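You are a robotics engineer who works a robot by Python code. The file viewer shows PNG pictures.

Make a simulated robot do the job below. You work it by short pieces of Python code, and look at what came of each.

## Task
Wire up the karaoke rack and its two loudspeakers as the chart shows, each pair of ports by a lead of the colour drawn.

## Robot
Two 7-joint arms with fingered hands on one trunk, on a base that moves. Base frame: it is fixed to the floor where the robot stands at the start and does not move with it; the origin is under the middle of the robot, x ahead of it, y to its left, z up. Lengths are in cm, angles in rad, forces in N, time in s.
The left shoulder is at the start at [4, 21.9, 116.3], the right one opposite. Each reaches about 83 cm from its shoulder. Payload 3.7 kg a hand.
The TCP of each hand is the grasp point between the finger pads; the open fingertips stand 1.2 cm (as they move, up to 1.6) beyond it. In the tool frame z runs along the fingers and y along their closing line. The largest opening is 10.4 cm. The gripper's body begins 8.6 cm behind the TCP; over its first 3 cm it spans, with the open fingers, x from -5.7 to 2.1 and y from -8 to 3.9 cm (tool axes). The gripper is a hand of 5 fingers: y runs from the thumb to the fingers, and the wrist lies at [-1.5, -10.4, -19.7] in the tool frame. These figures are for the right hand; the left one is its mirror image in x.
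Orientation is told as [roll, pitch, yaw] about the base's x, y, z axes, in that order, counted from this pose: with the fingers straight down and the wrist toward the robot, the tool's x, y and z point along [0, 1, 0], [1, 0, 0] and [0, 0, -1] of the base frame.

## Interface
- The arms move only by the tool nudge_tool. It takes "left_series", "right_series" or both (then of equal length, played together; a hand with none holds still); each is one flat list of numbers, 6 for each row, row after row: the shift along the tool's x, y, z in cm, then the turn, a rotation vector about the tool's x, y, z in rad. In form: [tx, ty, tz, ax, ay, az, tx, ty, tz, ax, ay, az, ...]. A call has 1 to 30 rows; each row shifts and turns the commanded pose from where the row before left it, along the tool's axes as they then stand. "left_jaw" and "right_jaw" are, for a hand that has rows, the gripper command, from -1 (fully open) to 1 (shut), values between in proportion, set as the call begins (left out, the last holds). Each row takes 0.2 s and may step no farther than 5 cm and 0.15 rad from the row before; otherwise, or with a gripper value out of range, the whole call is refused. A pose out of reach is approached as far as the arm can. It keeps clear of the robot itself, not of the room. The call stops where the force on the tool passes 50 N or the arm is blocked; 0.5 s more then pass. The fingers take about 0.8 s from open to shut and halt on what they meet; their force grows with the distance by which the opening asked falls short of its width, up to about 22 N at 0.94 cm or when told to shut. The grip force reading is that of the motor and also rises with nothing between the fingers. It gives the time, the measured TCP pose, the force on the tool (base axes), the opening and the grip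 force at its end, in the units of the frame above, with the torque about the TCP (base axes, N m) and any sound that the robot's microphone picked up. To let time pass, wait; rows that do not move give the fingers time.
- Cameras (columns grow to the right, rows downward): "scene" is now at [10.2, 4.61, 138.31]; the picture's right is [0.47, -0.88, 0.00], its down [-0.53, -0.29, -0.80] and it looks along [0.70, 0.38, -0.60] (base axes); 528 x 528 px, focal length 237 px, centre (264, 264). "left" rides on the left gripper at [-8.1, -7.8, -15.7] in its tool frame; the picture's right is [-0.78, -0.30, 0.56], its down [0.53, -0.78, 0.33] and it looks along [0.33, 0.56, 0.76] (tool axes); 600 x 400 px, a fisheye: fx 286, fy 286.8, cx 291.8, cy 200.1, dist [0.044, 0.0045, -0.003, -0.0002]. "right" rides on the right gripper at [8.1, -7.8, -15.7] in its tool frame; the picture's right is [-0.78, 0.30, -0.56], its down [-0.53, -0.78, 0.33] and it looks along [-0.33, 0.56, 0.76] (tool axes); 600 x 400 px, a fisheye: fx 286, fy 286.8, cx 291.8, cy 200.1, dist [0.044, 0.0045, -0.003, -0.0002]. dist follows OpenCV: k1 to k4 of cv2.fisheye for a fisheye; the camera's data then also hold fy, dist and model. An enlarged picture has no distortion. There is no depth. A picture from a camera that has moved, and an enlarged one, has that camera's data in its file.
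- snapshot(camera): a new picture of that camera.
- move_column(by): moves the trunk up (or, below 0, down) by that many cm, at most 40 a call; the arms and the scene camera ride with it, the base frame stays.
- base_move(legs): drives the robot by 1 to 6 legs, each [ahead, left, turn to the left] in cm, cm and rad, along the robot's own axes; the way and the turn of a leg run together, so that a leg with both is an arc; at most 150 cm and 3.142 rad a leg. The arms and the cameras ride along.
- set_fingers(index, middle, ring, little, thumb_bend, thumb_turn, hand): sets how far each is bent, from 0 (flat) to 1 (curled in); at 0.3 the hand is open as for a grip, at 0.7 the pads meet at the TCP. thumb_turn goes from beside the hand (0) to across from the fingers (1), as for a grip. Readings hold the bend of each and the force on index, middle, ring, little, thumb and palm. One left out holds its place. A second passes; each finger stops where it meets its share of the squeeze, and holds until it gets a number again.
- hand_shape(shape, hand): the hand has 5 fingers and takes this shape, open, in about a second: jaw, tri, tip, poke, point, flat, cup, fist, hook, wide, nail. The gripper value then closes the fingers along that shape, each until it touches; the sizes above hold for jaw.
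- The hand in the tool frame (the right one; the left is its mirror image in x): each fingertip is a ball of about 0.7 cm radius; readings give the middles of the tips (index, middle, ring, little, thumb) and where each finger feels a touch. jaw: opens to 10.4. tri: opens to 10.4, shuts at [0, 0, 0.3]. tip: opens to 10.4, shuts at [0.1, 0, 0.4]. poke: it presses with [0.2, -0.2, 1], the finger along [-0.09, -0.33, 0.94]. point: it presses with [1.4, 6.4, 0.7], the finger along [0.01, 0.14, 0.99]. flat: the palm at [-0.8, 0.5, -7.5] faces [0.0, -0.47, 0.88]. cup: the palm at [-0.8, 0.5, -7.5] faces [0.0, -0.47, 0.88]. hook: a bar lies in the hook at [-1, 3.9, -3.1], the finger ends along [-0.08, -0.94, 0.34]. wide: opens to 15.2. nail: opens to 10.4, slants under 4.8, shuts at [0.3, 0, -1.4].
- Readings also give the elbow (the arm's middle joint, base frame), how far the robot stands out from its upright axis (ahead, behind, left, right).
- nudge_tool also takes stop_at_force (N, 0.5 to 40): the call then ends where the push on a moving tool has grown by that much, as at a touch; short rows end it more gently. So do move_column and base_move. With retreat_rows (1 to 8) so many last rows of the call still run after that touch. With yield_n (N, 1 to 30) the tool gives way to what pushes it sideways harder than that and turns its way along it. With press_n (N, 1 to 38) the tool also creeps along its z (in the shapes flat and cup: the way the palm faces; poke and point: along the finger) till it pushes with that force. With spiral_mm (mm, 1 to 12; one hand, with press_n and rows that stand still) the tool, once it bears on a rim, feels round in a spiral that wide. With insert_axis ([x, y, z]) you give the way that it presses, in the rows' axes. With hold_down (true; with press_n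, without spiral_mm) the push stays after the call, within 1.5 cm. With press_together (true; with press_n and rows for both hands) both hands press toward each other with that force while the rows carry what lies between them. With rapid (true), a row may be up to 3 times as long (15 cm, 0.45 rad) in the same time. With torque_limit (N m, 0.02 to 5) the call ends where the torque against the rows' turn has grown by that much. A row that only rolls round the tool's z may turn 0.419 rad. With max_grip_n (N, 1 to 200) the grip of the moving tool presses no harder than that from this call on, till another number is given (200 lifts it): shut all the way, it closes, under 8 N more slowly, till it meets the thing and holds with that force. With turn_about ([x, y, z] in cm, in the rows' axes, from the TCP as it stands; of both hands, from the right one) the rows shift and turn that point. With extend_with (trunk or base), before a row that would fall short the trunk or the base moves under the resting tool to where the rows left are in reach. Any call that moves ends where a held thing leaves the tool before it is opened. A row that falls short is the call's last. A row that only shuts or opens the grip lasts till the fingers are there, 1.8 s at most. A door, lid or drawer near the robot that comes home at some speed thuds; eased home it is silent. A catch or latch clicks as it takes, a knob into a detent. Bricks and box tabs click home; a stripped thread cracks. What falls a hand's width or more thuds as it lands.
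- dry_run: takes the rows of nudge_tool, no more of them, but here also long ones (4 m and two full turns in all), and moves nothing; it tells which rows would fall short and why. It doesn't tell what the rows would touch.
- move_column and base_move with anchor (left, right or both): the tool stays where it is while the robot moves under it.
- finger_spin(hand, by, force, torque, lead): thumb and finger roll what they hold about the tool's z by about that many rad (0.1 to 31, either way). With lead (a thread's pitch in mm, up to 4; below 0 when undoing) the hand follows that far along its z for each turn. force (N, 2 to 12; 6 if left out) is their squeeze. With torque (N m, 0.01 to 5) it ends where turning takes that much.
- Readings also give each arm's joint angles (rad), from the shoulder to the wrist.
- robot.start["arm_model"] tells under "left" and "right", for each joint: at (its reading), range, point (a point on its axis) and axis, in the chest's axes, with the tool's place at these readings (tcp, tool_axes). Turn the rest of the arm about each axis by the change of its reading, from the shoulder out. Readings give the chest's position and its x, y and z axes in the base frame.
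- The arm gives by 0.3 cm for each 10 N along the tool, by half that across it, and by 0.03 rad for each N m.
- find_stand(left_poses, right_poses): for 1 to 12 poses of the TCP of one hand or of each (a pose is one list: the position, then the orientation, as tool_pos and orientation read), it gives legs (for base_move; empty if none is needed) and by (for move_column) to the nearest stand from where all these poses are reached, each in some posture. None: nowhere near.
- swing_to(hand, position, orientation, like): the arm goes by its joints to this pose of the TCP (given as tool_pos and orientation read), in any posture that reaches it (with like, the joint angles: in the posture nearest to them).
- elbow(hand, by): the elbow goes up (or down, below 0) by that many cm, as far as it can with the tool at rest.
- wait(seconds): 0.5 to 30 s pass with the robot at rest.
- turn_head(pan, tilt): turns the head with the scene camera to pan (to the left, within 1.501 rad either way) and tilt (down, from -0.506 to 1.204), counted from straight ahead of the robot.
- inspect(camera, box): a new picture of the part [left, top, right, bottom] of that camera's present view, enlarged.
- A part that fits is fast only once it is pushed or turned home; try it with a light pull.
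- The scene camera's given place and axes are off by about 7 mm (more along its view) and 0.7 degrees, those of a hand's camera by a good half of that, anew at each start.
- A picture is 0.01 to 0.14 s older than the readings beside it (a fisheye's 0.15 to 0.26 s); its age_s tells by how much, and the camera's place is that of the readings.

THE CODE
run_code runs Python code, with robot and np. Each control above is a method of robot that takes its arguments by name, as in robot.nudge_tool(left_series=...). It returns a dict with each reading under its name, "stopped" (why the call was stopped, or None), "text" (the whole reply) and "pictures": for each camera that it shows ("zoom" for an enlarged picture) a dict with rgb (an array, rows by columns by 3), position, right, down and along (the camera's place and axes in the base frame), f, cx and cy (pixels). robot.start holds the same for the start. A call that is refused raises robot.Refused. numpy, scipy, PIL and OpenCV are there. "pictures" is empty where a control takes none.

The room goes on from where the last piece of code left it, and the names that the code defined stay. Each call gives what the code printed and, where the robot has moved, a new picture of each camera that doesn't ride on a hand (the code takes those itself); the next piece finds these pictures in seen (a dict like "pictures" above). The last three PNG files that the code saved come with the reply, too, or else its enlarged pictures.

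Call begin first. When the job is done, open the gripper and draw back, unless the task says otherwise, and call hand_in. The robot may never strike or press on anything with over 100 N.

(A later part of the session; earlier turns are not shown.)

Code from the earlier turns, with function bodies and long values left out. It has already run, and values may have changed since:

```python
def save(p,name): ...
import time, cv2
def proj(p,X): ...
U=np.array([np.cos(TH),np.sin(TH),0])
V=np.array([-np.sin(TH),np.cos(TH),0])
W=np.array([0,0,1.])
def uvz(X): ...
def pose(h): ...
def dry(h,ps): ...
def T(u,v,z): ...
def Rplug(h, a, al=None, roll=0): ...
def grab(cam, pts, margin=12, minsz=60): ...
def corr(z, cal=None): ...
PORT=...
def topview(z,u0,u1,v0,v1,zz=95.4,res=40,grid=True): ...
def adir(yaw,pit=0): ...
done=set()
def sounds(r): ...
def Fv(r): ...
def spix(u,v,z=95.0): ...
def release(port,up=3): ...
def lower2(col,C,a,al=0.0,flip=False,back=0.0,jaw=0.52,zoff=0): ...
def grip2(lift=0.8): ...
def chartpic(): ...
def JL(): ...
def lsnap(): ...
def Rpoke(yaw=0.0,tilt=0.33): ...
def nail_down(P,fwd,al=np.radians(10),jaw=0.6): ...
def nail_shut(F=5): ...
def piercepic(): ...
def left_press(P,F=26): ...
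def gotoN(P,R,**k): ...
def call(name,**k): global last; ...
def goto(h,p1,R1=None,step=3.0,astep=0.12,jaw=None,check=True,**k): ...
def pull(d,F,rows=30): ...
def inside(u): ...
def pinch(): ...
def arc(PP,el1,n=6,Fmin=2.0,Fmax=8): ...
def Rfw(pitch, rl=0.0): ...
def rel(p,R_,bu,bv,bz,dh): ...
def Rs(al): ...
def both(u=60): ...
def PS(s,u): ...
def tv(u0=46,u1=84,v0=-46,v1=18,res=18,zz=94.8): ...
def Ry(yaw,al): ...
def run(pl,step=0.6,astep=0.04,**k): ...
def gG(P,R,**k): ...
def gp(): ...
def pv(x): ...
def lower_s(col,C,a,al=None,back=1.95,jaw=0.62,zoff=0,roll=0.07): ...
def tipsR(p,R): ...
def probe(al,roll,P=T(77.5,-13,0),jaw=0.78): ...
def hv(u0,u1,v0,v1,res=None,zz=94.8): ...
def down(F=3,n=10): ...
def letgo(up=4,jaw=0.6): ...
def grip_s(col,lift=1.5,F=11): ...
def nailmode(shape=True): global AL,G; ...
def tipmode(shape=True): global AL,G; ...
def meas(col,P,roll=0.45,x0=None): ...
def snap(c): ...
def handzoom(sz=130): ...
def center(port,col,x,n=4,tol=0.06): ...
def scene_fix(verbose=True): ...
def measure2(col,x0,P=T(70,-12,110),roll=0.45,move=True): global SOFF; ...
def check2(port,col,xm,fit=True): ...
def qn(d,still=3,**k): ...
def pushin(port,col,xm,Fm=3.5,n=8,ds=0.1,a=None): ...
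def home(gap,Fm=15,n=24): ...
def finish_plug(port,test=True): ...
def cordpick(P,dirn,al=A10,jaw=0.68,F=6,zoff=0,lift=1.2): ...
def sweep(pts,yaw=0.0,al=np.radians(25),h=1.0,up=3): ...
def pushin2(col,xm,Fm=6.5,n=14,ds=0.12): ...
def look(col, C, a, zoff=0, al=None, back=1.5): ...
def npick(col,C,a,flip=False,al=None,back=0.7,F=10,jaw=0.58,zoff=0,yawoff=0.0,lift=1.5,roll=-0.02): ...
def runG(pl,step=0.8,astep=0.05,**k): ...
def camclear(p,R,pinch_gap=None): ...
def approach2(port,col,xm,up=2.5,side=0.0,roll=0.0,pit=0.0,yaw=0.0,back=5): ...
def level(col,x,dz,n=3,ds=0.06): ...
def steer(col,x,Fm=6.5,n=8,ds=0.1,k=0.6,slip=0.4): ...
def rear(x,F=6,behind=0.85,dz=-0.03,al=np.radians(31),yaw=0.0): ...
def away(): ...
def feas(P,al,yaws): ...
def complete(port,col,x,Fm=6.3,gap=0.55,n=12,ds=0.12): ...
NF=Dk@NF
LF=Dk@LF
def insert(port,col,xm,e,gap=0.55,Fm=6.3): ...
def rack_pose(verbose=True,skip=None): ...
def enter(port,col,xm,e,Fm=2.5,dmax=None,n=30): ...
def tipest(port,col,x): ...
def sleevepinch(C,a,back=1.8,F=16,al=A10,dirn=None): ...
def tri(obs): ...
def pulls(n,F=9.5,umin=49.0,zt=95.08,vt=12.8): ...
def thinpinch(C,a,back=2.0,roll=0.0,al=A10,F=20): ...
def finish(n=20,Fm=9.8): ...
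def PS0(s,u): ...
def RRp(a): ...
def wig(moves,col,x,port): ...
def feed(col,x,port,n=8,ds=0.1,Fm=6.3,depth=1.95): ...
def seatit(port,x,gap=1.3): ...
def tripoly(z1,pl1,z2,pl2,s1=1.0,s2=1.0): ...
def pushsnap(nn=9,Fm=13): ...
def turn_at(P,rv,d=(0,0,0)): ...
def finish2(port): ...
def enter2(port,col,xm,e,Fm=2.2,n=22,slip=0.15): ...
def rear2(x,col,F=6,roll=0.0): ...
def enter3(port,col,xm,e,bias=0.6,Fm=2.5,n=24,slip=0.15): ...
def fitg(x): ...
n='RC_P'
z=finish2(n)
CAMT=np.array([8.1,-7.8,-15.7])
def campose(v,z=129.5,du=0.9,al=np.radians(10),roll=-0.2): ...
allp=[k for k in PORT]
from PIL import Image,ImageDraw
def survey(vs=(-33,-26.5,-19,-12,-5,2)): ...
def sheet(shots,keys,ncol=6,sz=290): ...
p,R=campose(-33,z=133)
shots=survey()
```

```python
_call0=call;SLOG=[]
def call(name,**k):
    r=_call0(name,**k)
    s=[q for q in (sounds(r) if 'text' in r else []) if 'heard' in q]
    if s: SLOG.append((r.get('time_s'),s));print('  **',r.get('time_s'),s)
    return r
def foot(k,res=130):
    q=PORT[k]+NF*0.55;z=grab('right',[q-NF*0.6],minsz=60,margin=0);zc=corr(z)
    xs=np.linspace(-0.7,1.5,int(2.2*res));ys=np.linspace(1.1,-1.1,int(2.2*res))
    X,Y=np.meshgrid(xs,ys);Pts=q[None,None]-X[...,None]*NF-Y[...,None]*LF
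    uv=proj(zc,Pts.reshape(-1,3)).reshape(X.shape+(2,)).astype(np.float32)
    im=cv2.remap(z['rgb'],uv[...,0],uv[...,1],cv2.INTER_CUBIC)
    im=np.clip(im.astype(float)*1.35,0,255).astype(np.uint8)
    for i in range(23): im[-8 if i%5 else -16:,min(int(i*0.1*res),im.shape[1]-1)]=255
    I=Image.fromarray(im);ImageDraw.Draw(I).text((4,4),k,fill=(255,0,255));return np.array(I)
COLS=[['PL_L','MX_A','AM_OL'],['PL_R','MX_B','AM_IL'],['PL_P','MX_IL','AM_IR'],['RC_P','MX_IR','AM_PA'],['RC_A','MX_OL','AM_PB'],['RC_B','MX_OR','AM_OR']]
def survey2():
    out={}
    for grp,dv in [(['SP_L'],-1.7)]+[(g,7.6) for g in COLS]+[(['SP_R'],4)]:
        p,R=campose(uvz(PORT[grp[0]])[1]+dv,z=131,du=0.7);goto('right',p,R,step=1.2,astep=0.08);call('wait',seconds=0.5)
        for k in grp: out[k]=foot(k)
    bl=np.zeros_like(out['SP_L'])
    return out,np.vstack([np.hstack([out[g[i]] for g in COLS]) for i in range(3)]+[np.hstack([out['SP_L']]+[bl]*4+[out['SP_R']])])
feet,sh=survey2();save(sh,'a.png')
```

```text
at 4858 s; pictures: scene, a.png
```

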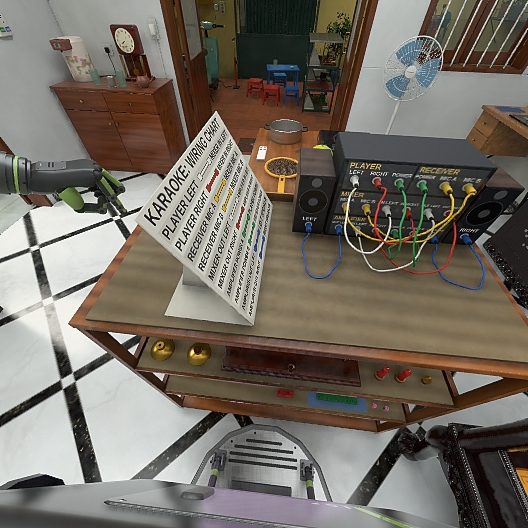

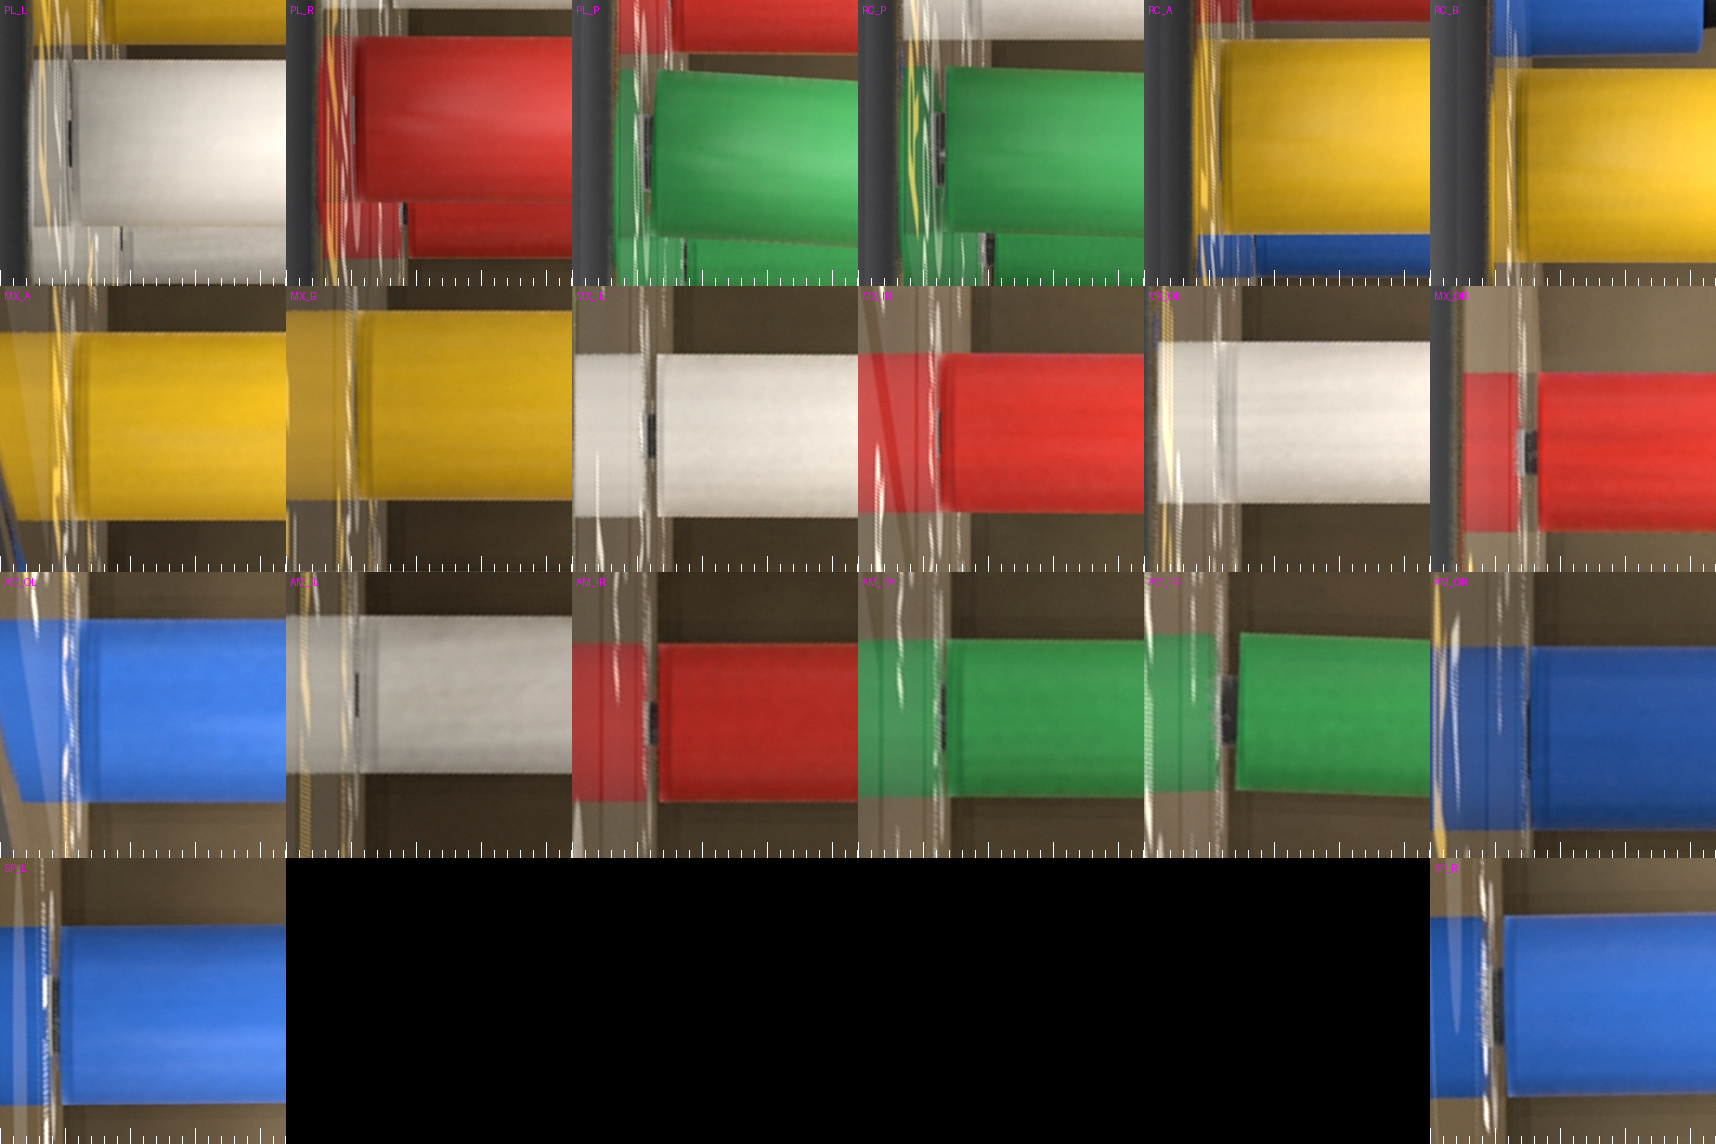

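```python
r=call('wait',seconds=30)
feet2,sh2=survey2()
ks=['PL_P','RC_P','MX_IL','MX_OR','AM_IR','AM_PB','SP_L','SP_R']
save(np.vstack([np.hstack([feet[k][:,:200] for k in ks]),np.hstack([feet2[k][:,:200] for k in ks])]),'a.png')
p,R=pose('right');goto('right',p-NF*10+3*W,R,step=1.2);gG(T(60,-40,124),Rplug('right',adir(0.8),0.5));call('wait',seconds=1)
zc_=robot.inspect(camera='scene',box=[125,100,290,335])['pictures']['zoom']['rgb']
zr_=robot.inspect(camera='scene',box=[285,125,528,305])['pictures']['zoom']['rgb']
save(cv2.resize(zc_,None,fx=1.6,fy=1.6,interpolation=cv2.INTER_CUBIC),'b.png');save(cv2.resize(zr_,None,fx=2,fy=2,interpolation=cv2.INTER_CUBIC),'c.png');print(SLOG)
```

```text
[]
at 4916 s; pictures: scene, a.png, b.png, c.png
```

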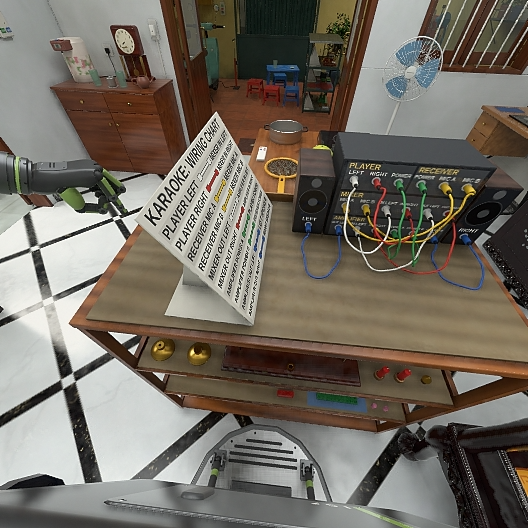

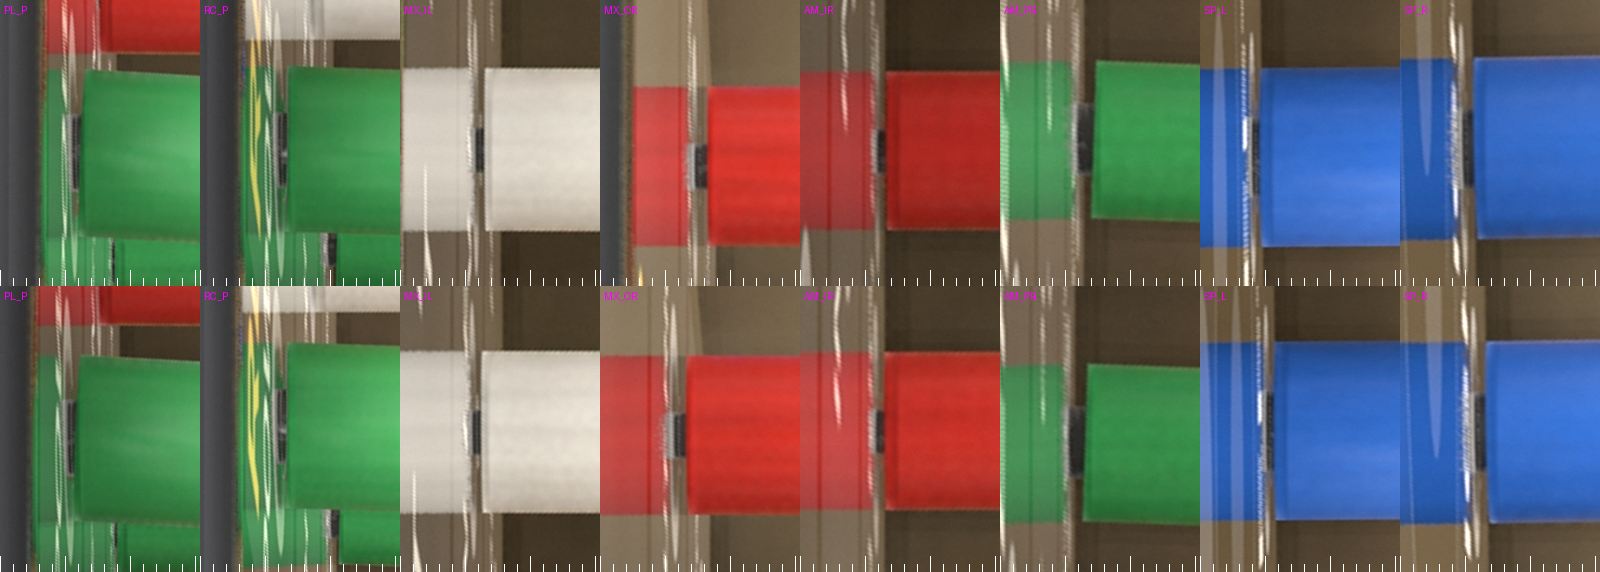

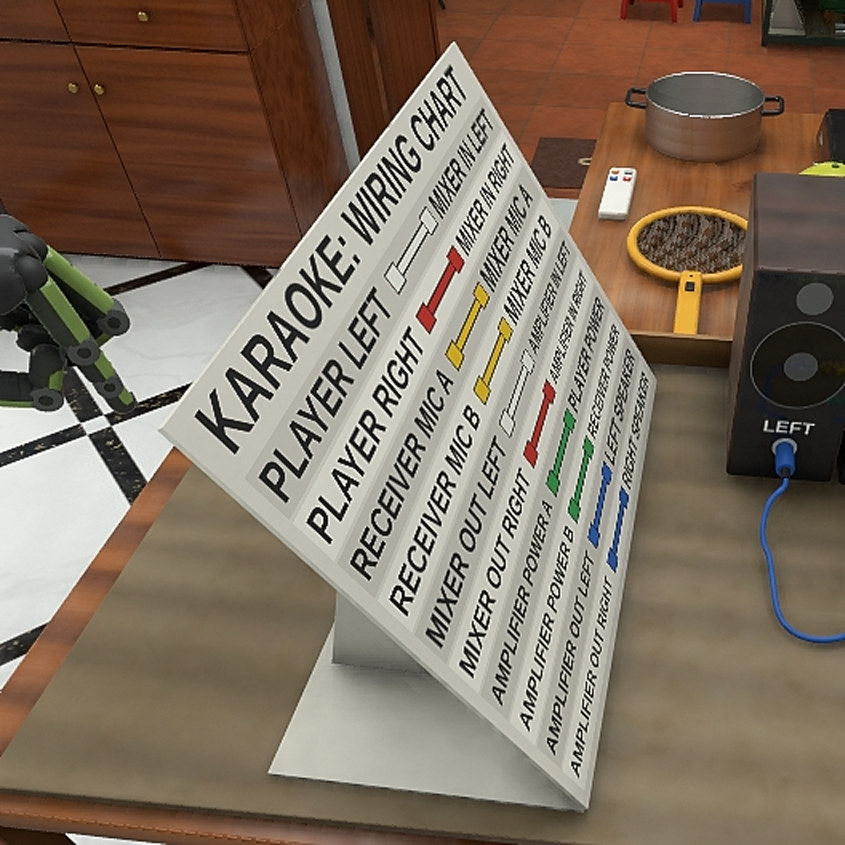

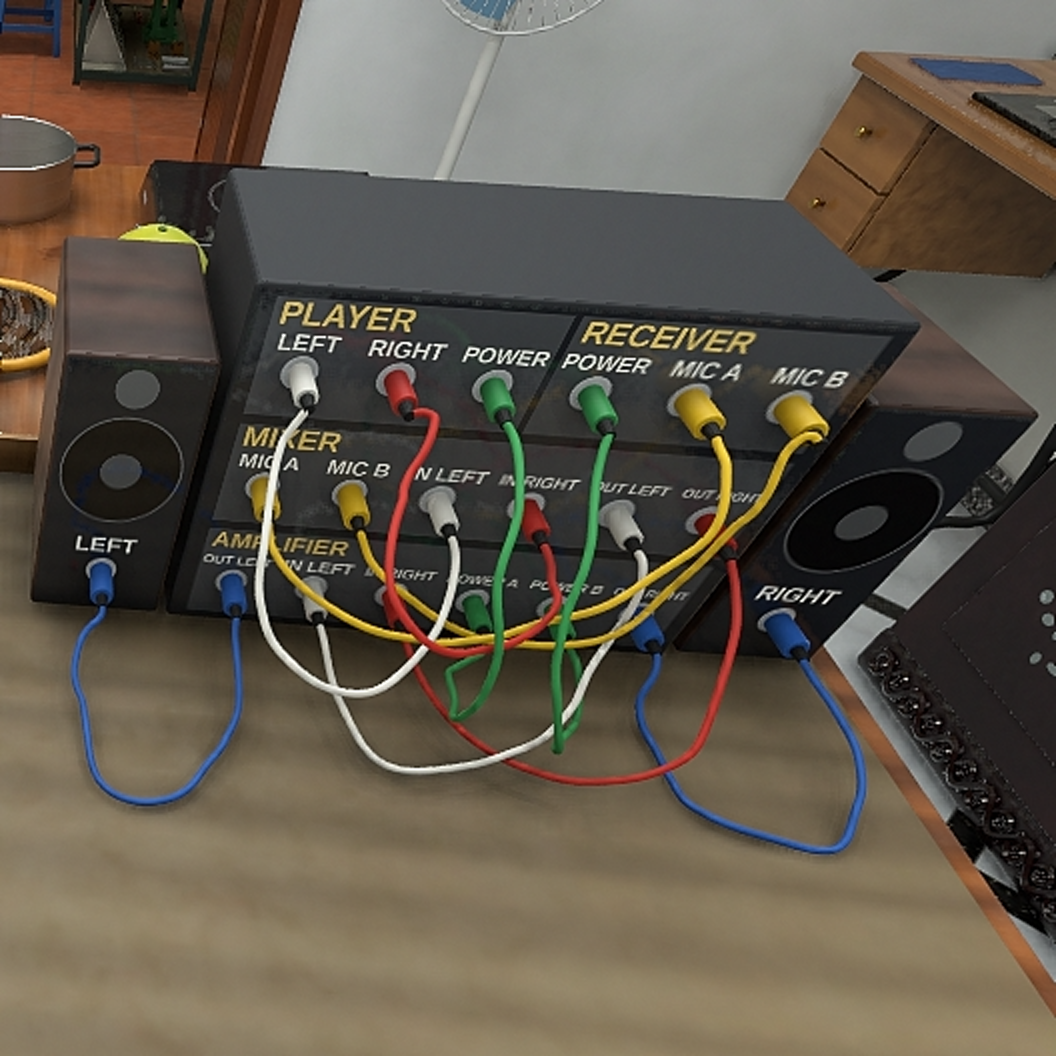

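```python
r=call('base_move',legs=[[-9.3,0,0]])
pL,RL=pose('left');print(uvz(pL))
d=dry('left',[(pL-12*U+5*V,RL)]);print(d['text'][:80])
if d['text'].startswith('every'): goto('left',pL-12*U+5*V,RL,step=1.0)
p,R=pose('right');d=dry('right',[(p-6*U,R)]);print(d['text'][:80])
if d['text'].startswith('every'): goto('right',p-6*U,R,step=1.0)
call('hand_shape',shape='jaw',hand='left');call('hand_shape',shape='jaw',hand='right')
r=call('nudge_tool',left_series=[0]*24,right_series=[0]*24,left_jaw=-1,right_jaw=-1)
r=call('wait',seconds=3)
print(uvz(pose('left')[0]),uvz(pose('right')[0]),r['left_gripper_width'],r['right_gripper_width'],r['left_wrist_force'],r['right_wrist_force'],SLOG)
s0=dict(robot.start['pictures']['scene']);s0['cam']='scene';s1=dict(snap('scene'));s1['cam']='scene'
save(np.hstack([topview(s0,44,100,-48,56,zz=94.6,res=8),topview(s1,44,100,-48,56,zz=94.6,res=8)]),'a.png')
save(cv2.resize(robot.inspect(camera='scene',box=[280,105,520,290])['pictures']['zoom']['rgb'],None,fx=1.8,fy=1.8,interpolation=cv2.INTER_CUBIC),'b.png')
```

```text
[ 57.52  44.57 109.91]
every row is in reach
left fingertips at the last pose, as now bent (base frame)
every row is in reach
right fingertips at the last pose, as now bent (base frame
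[ 45.6  49.6 110. ] [ 44.66 -39.96 122.72] 9.61 9.91 [-0.3, 1.0, -0.2] [-0.6, -1.0, -0.5] []
at 4931 s; pictures: scene, a.png, b.png
```

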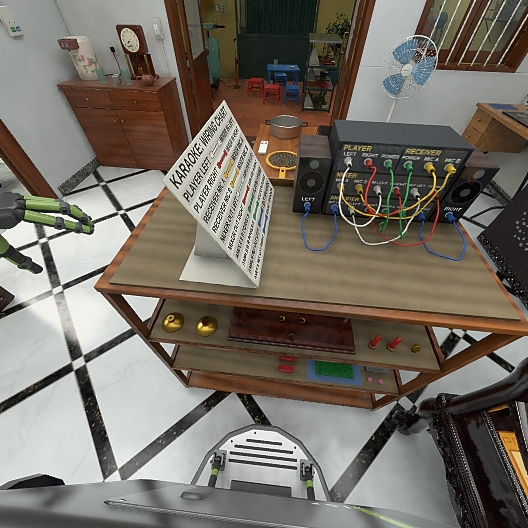

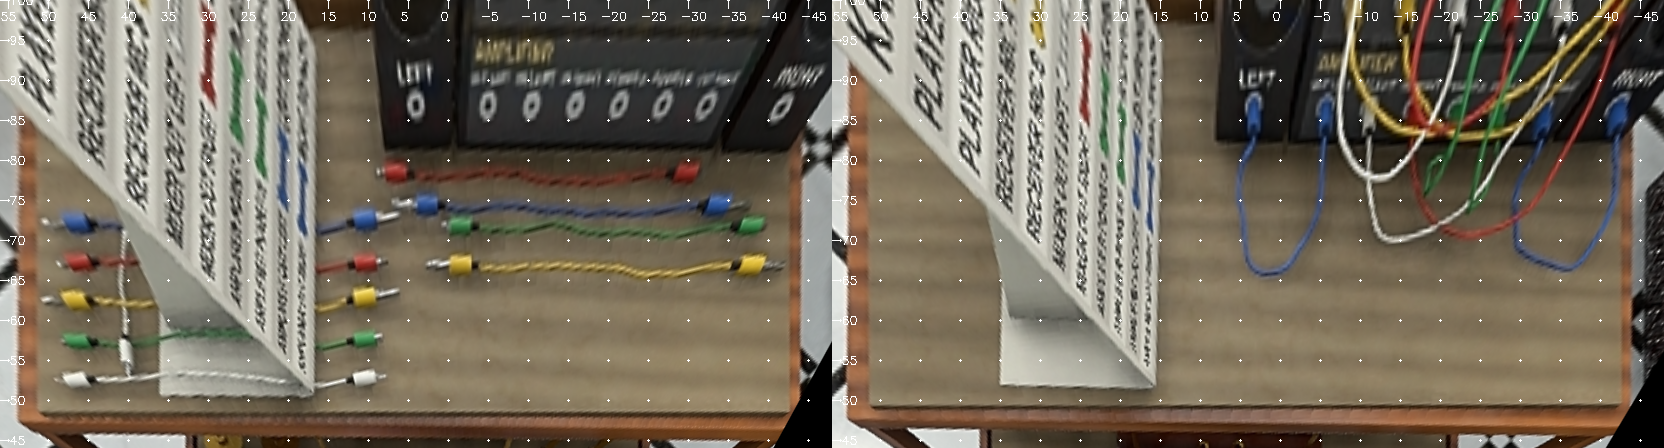

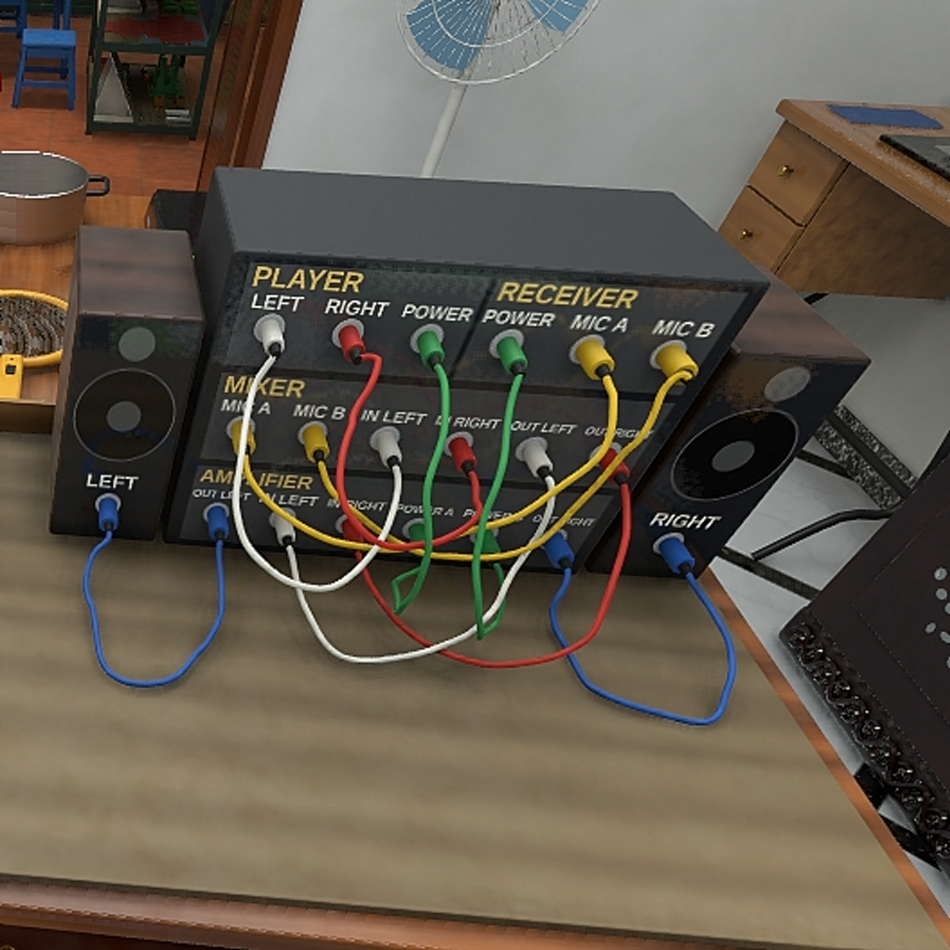

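Request:
hand_in()

```text
Handed in.
```

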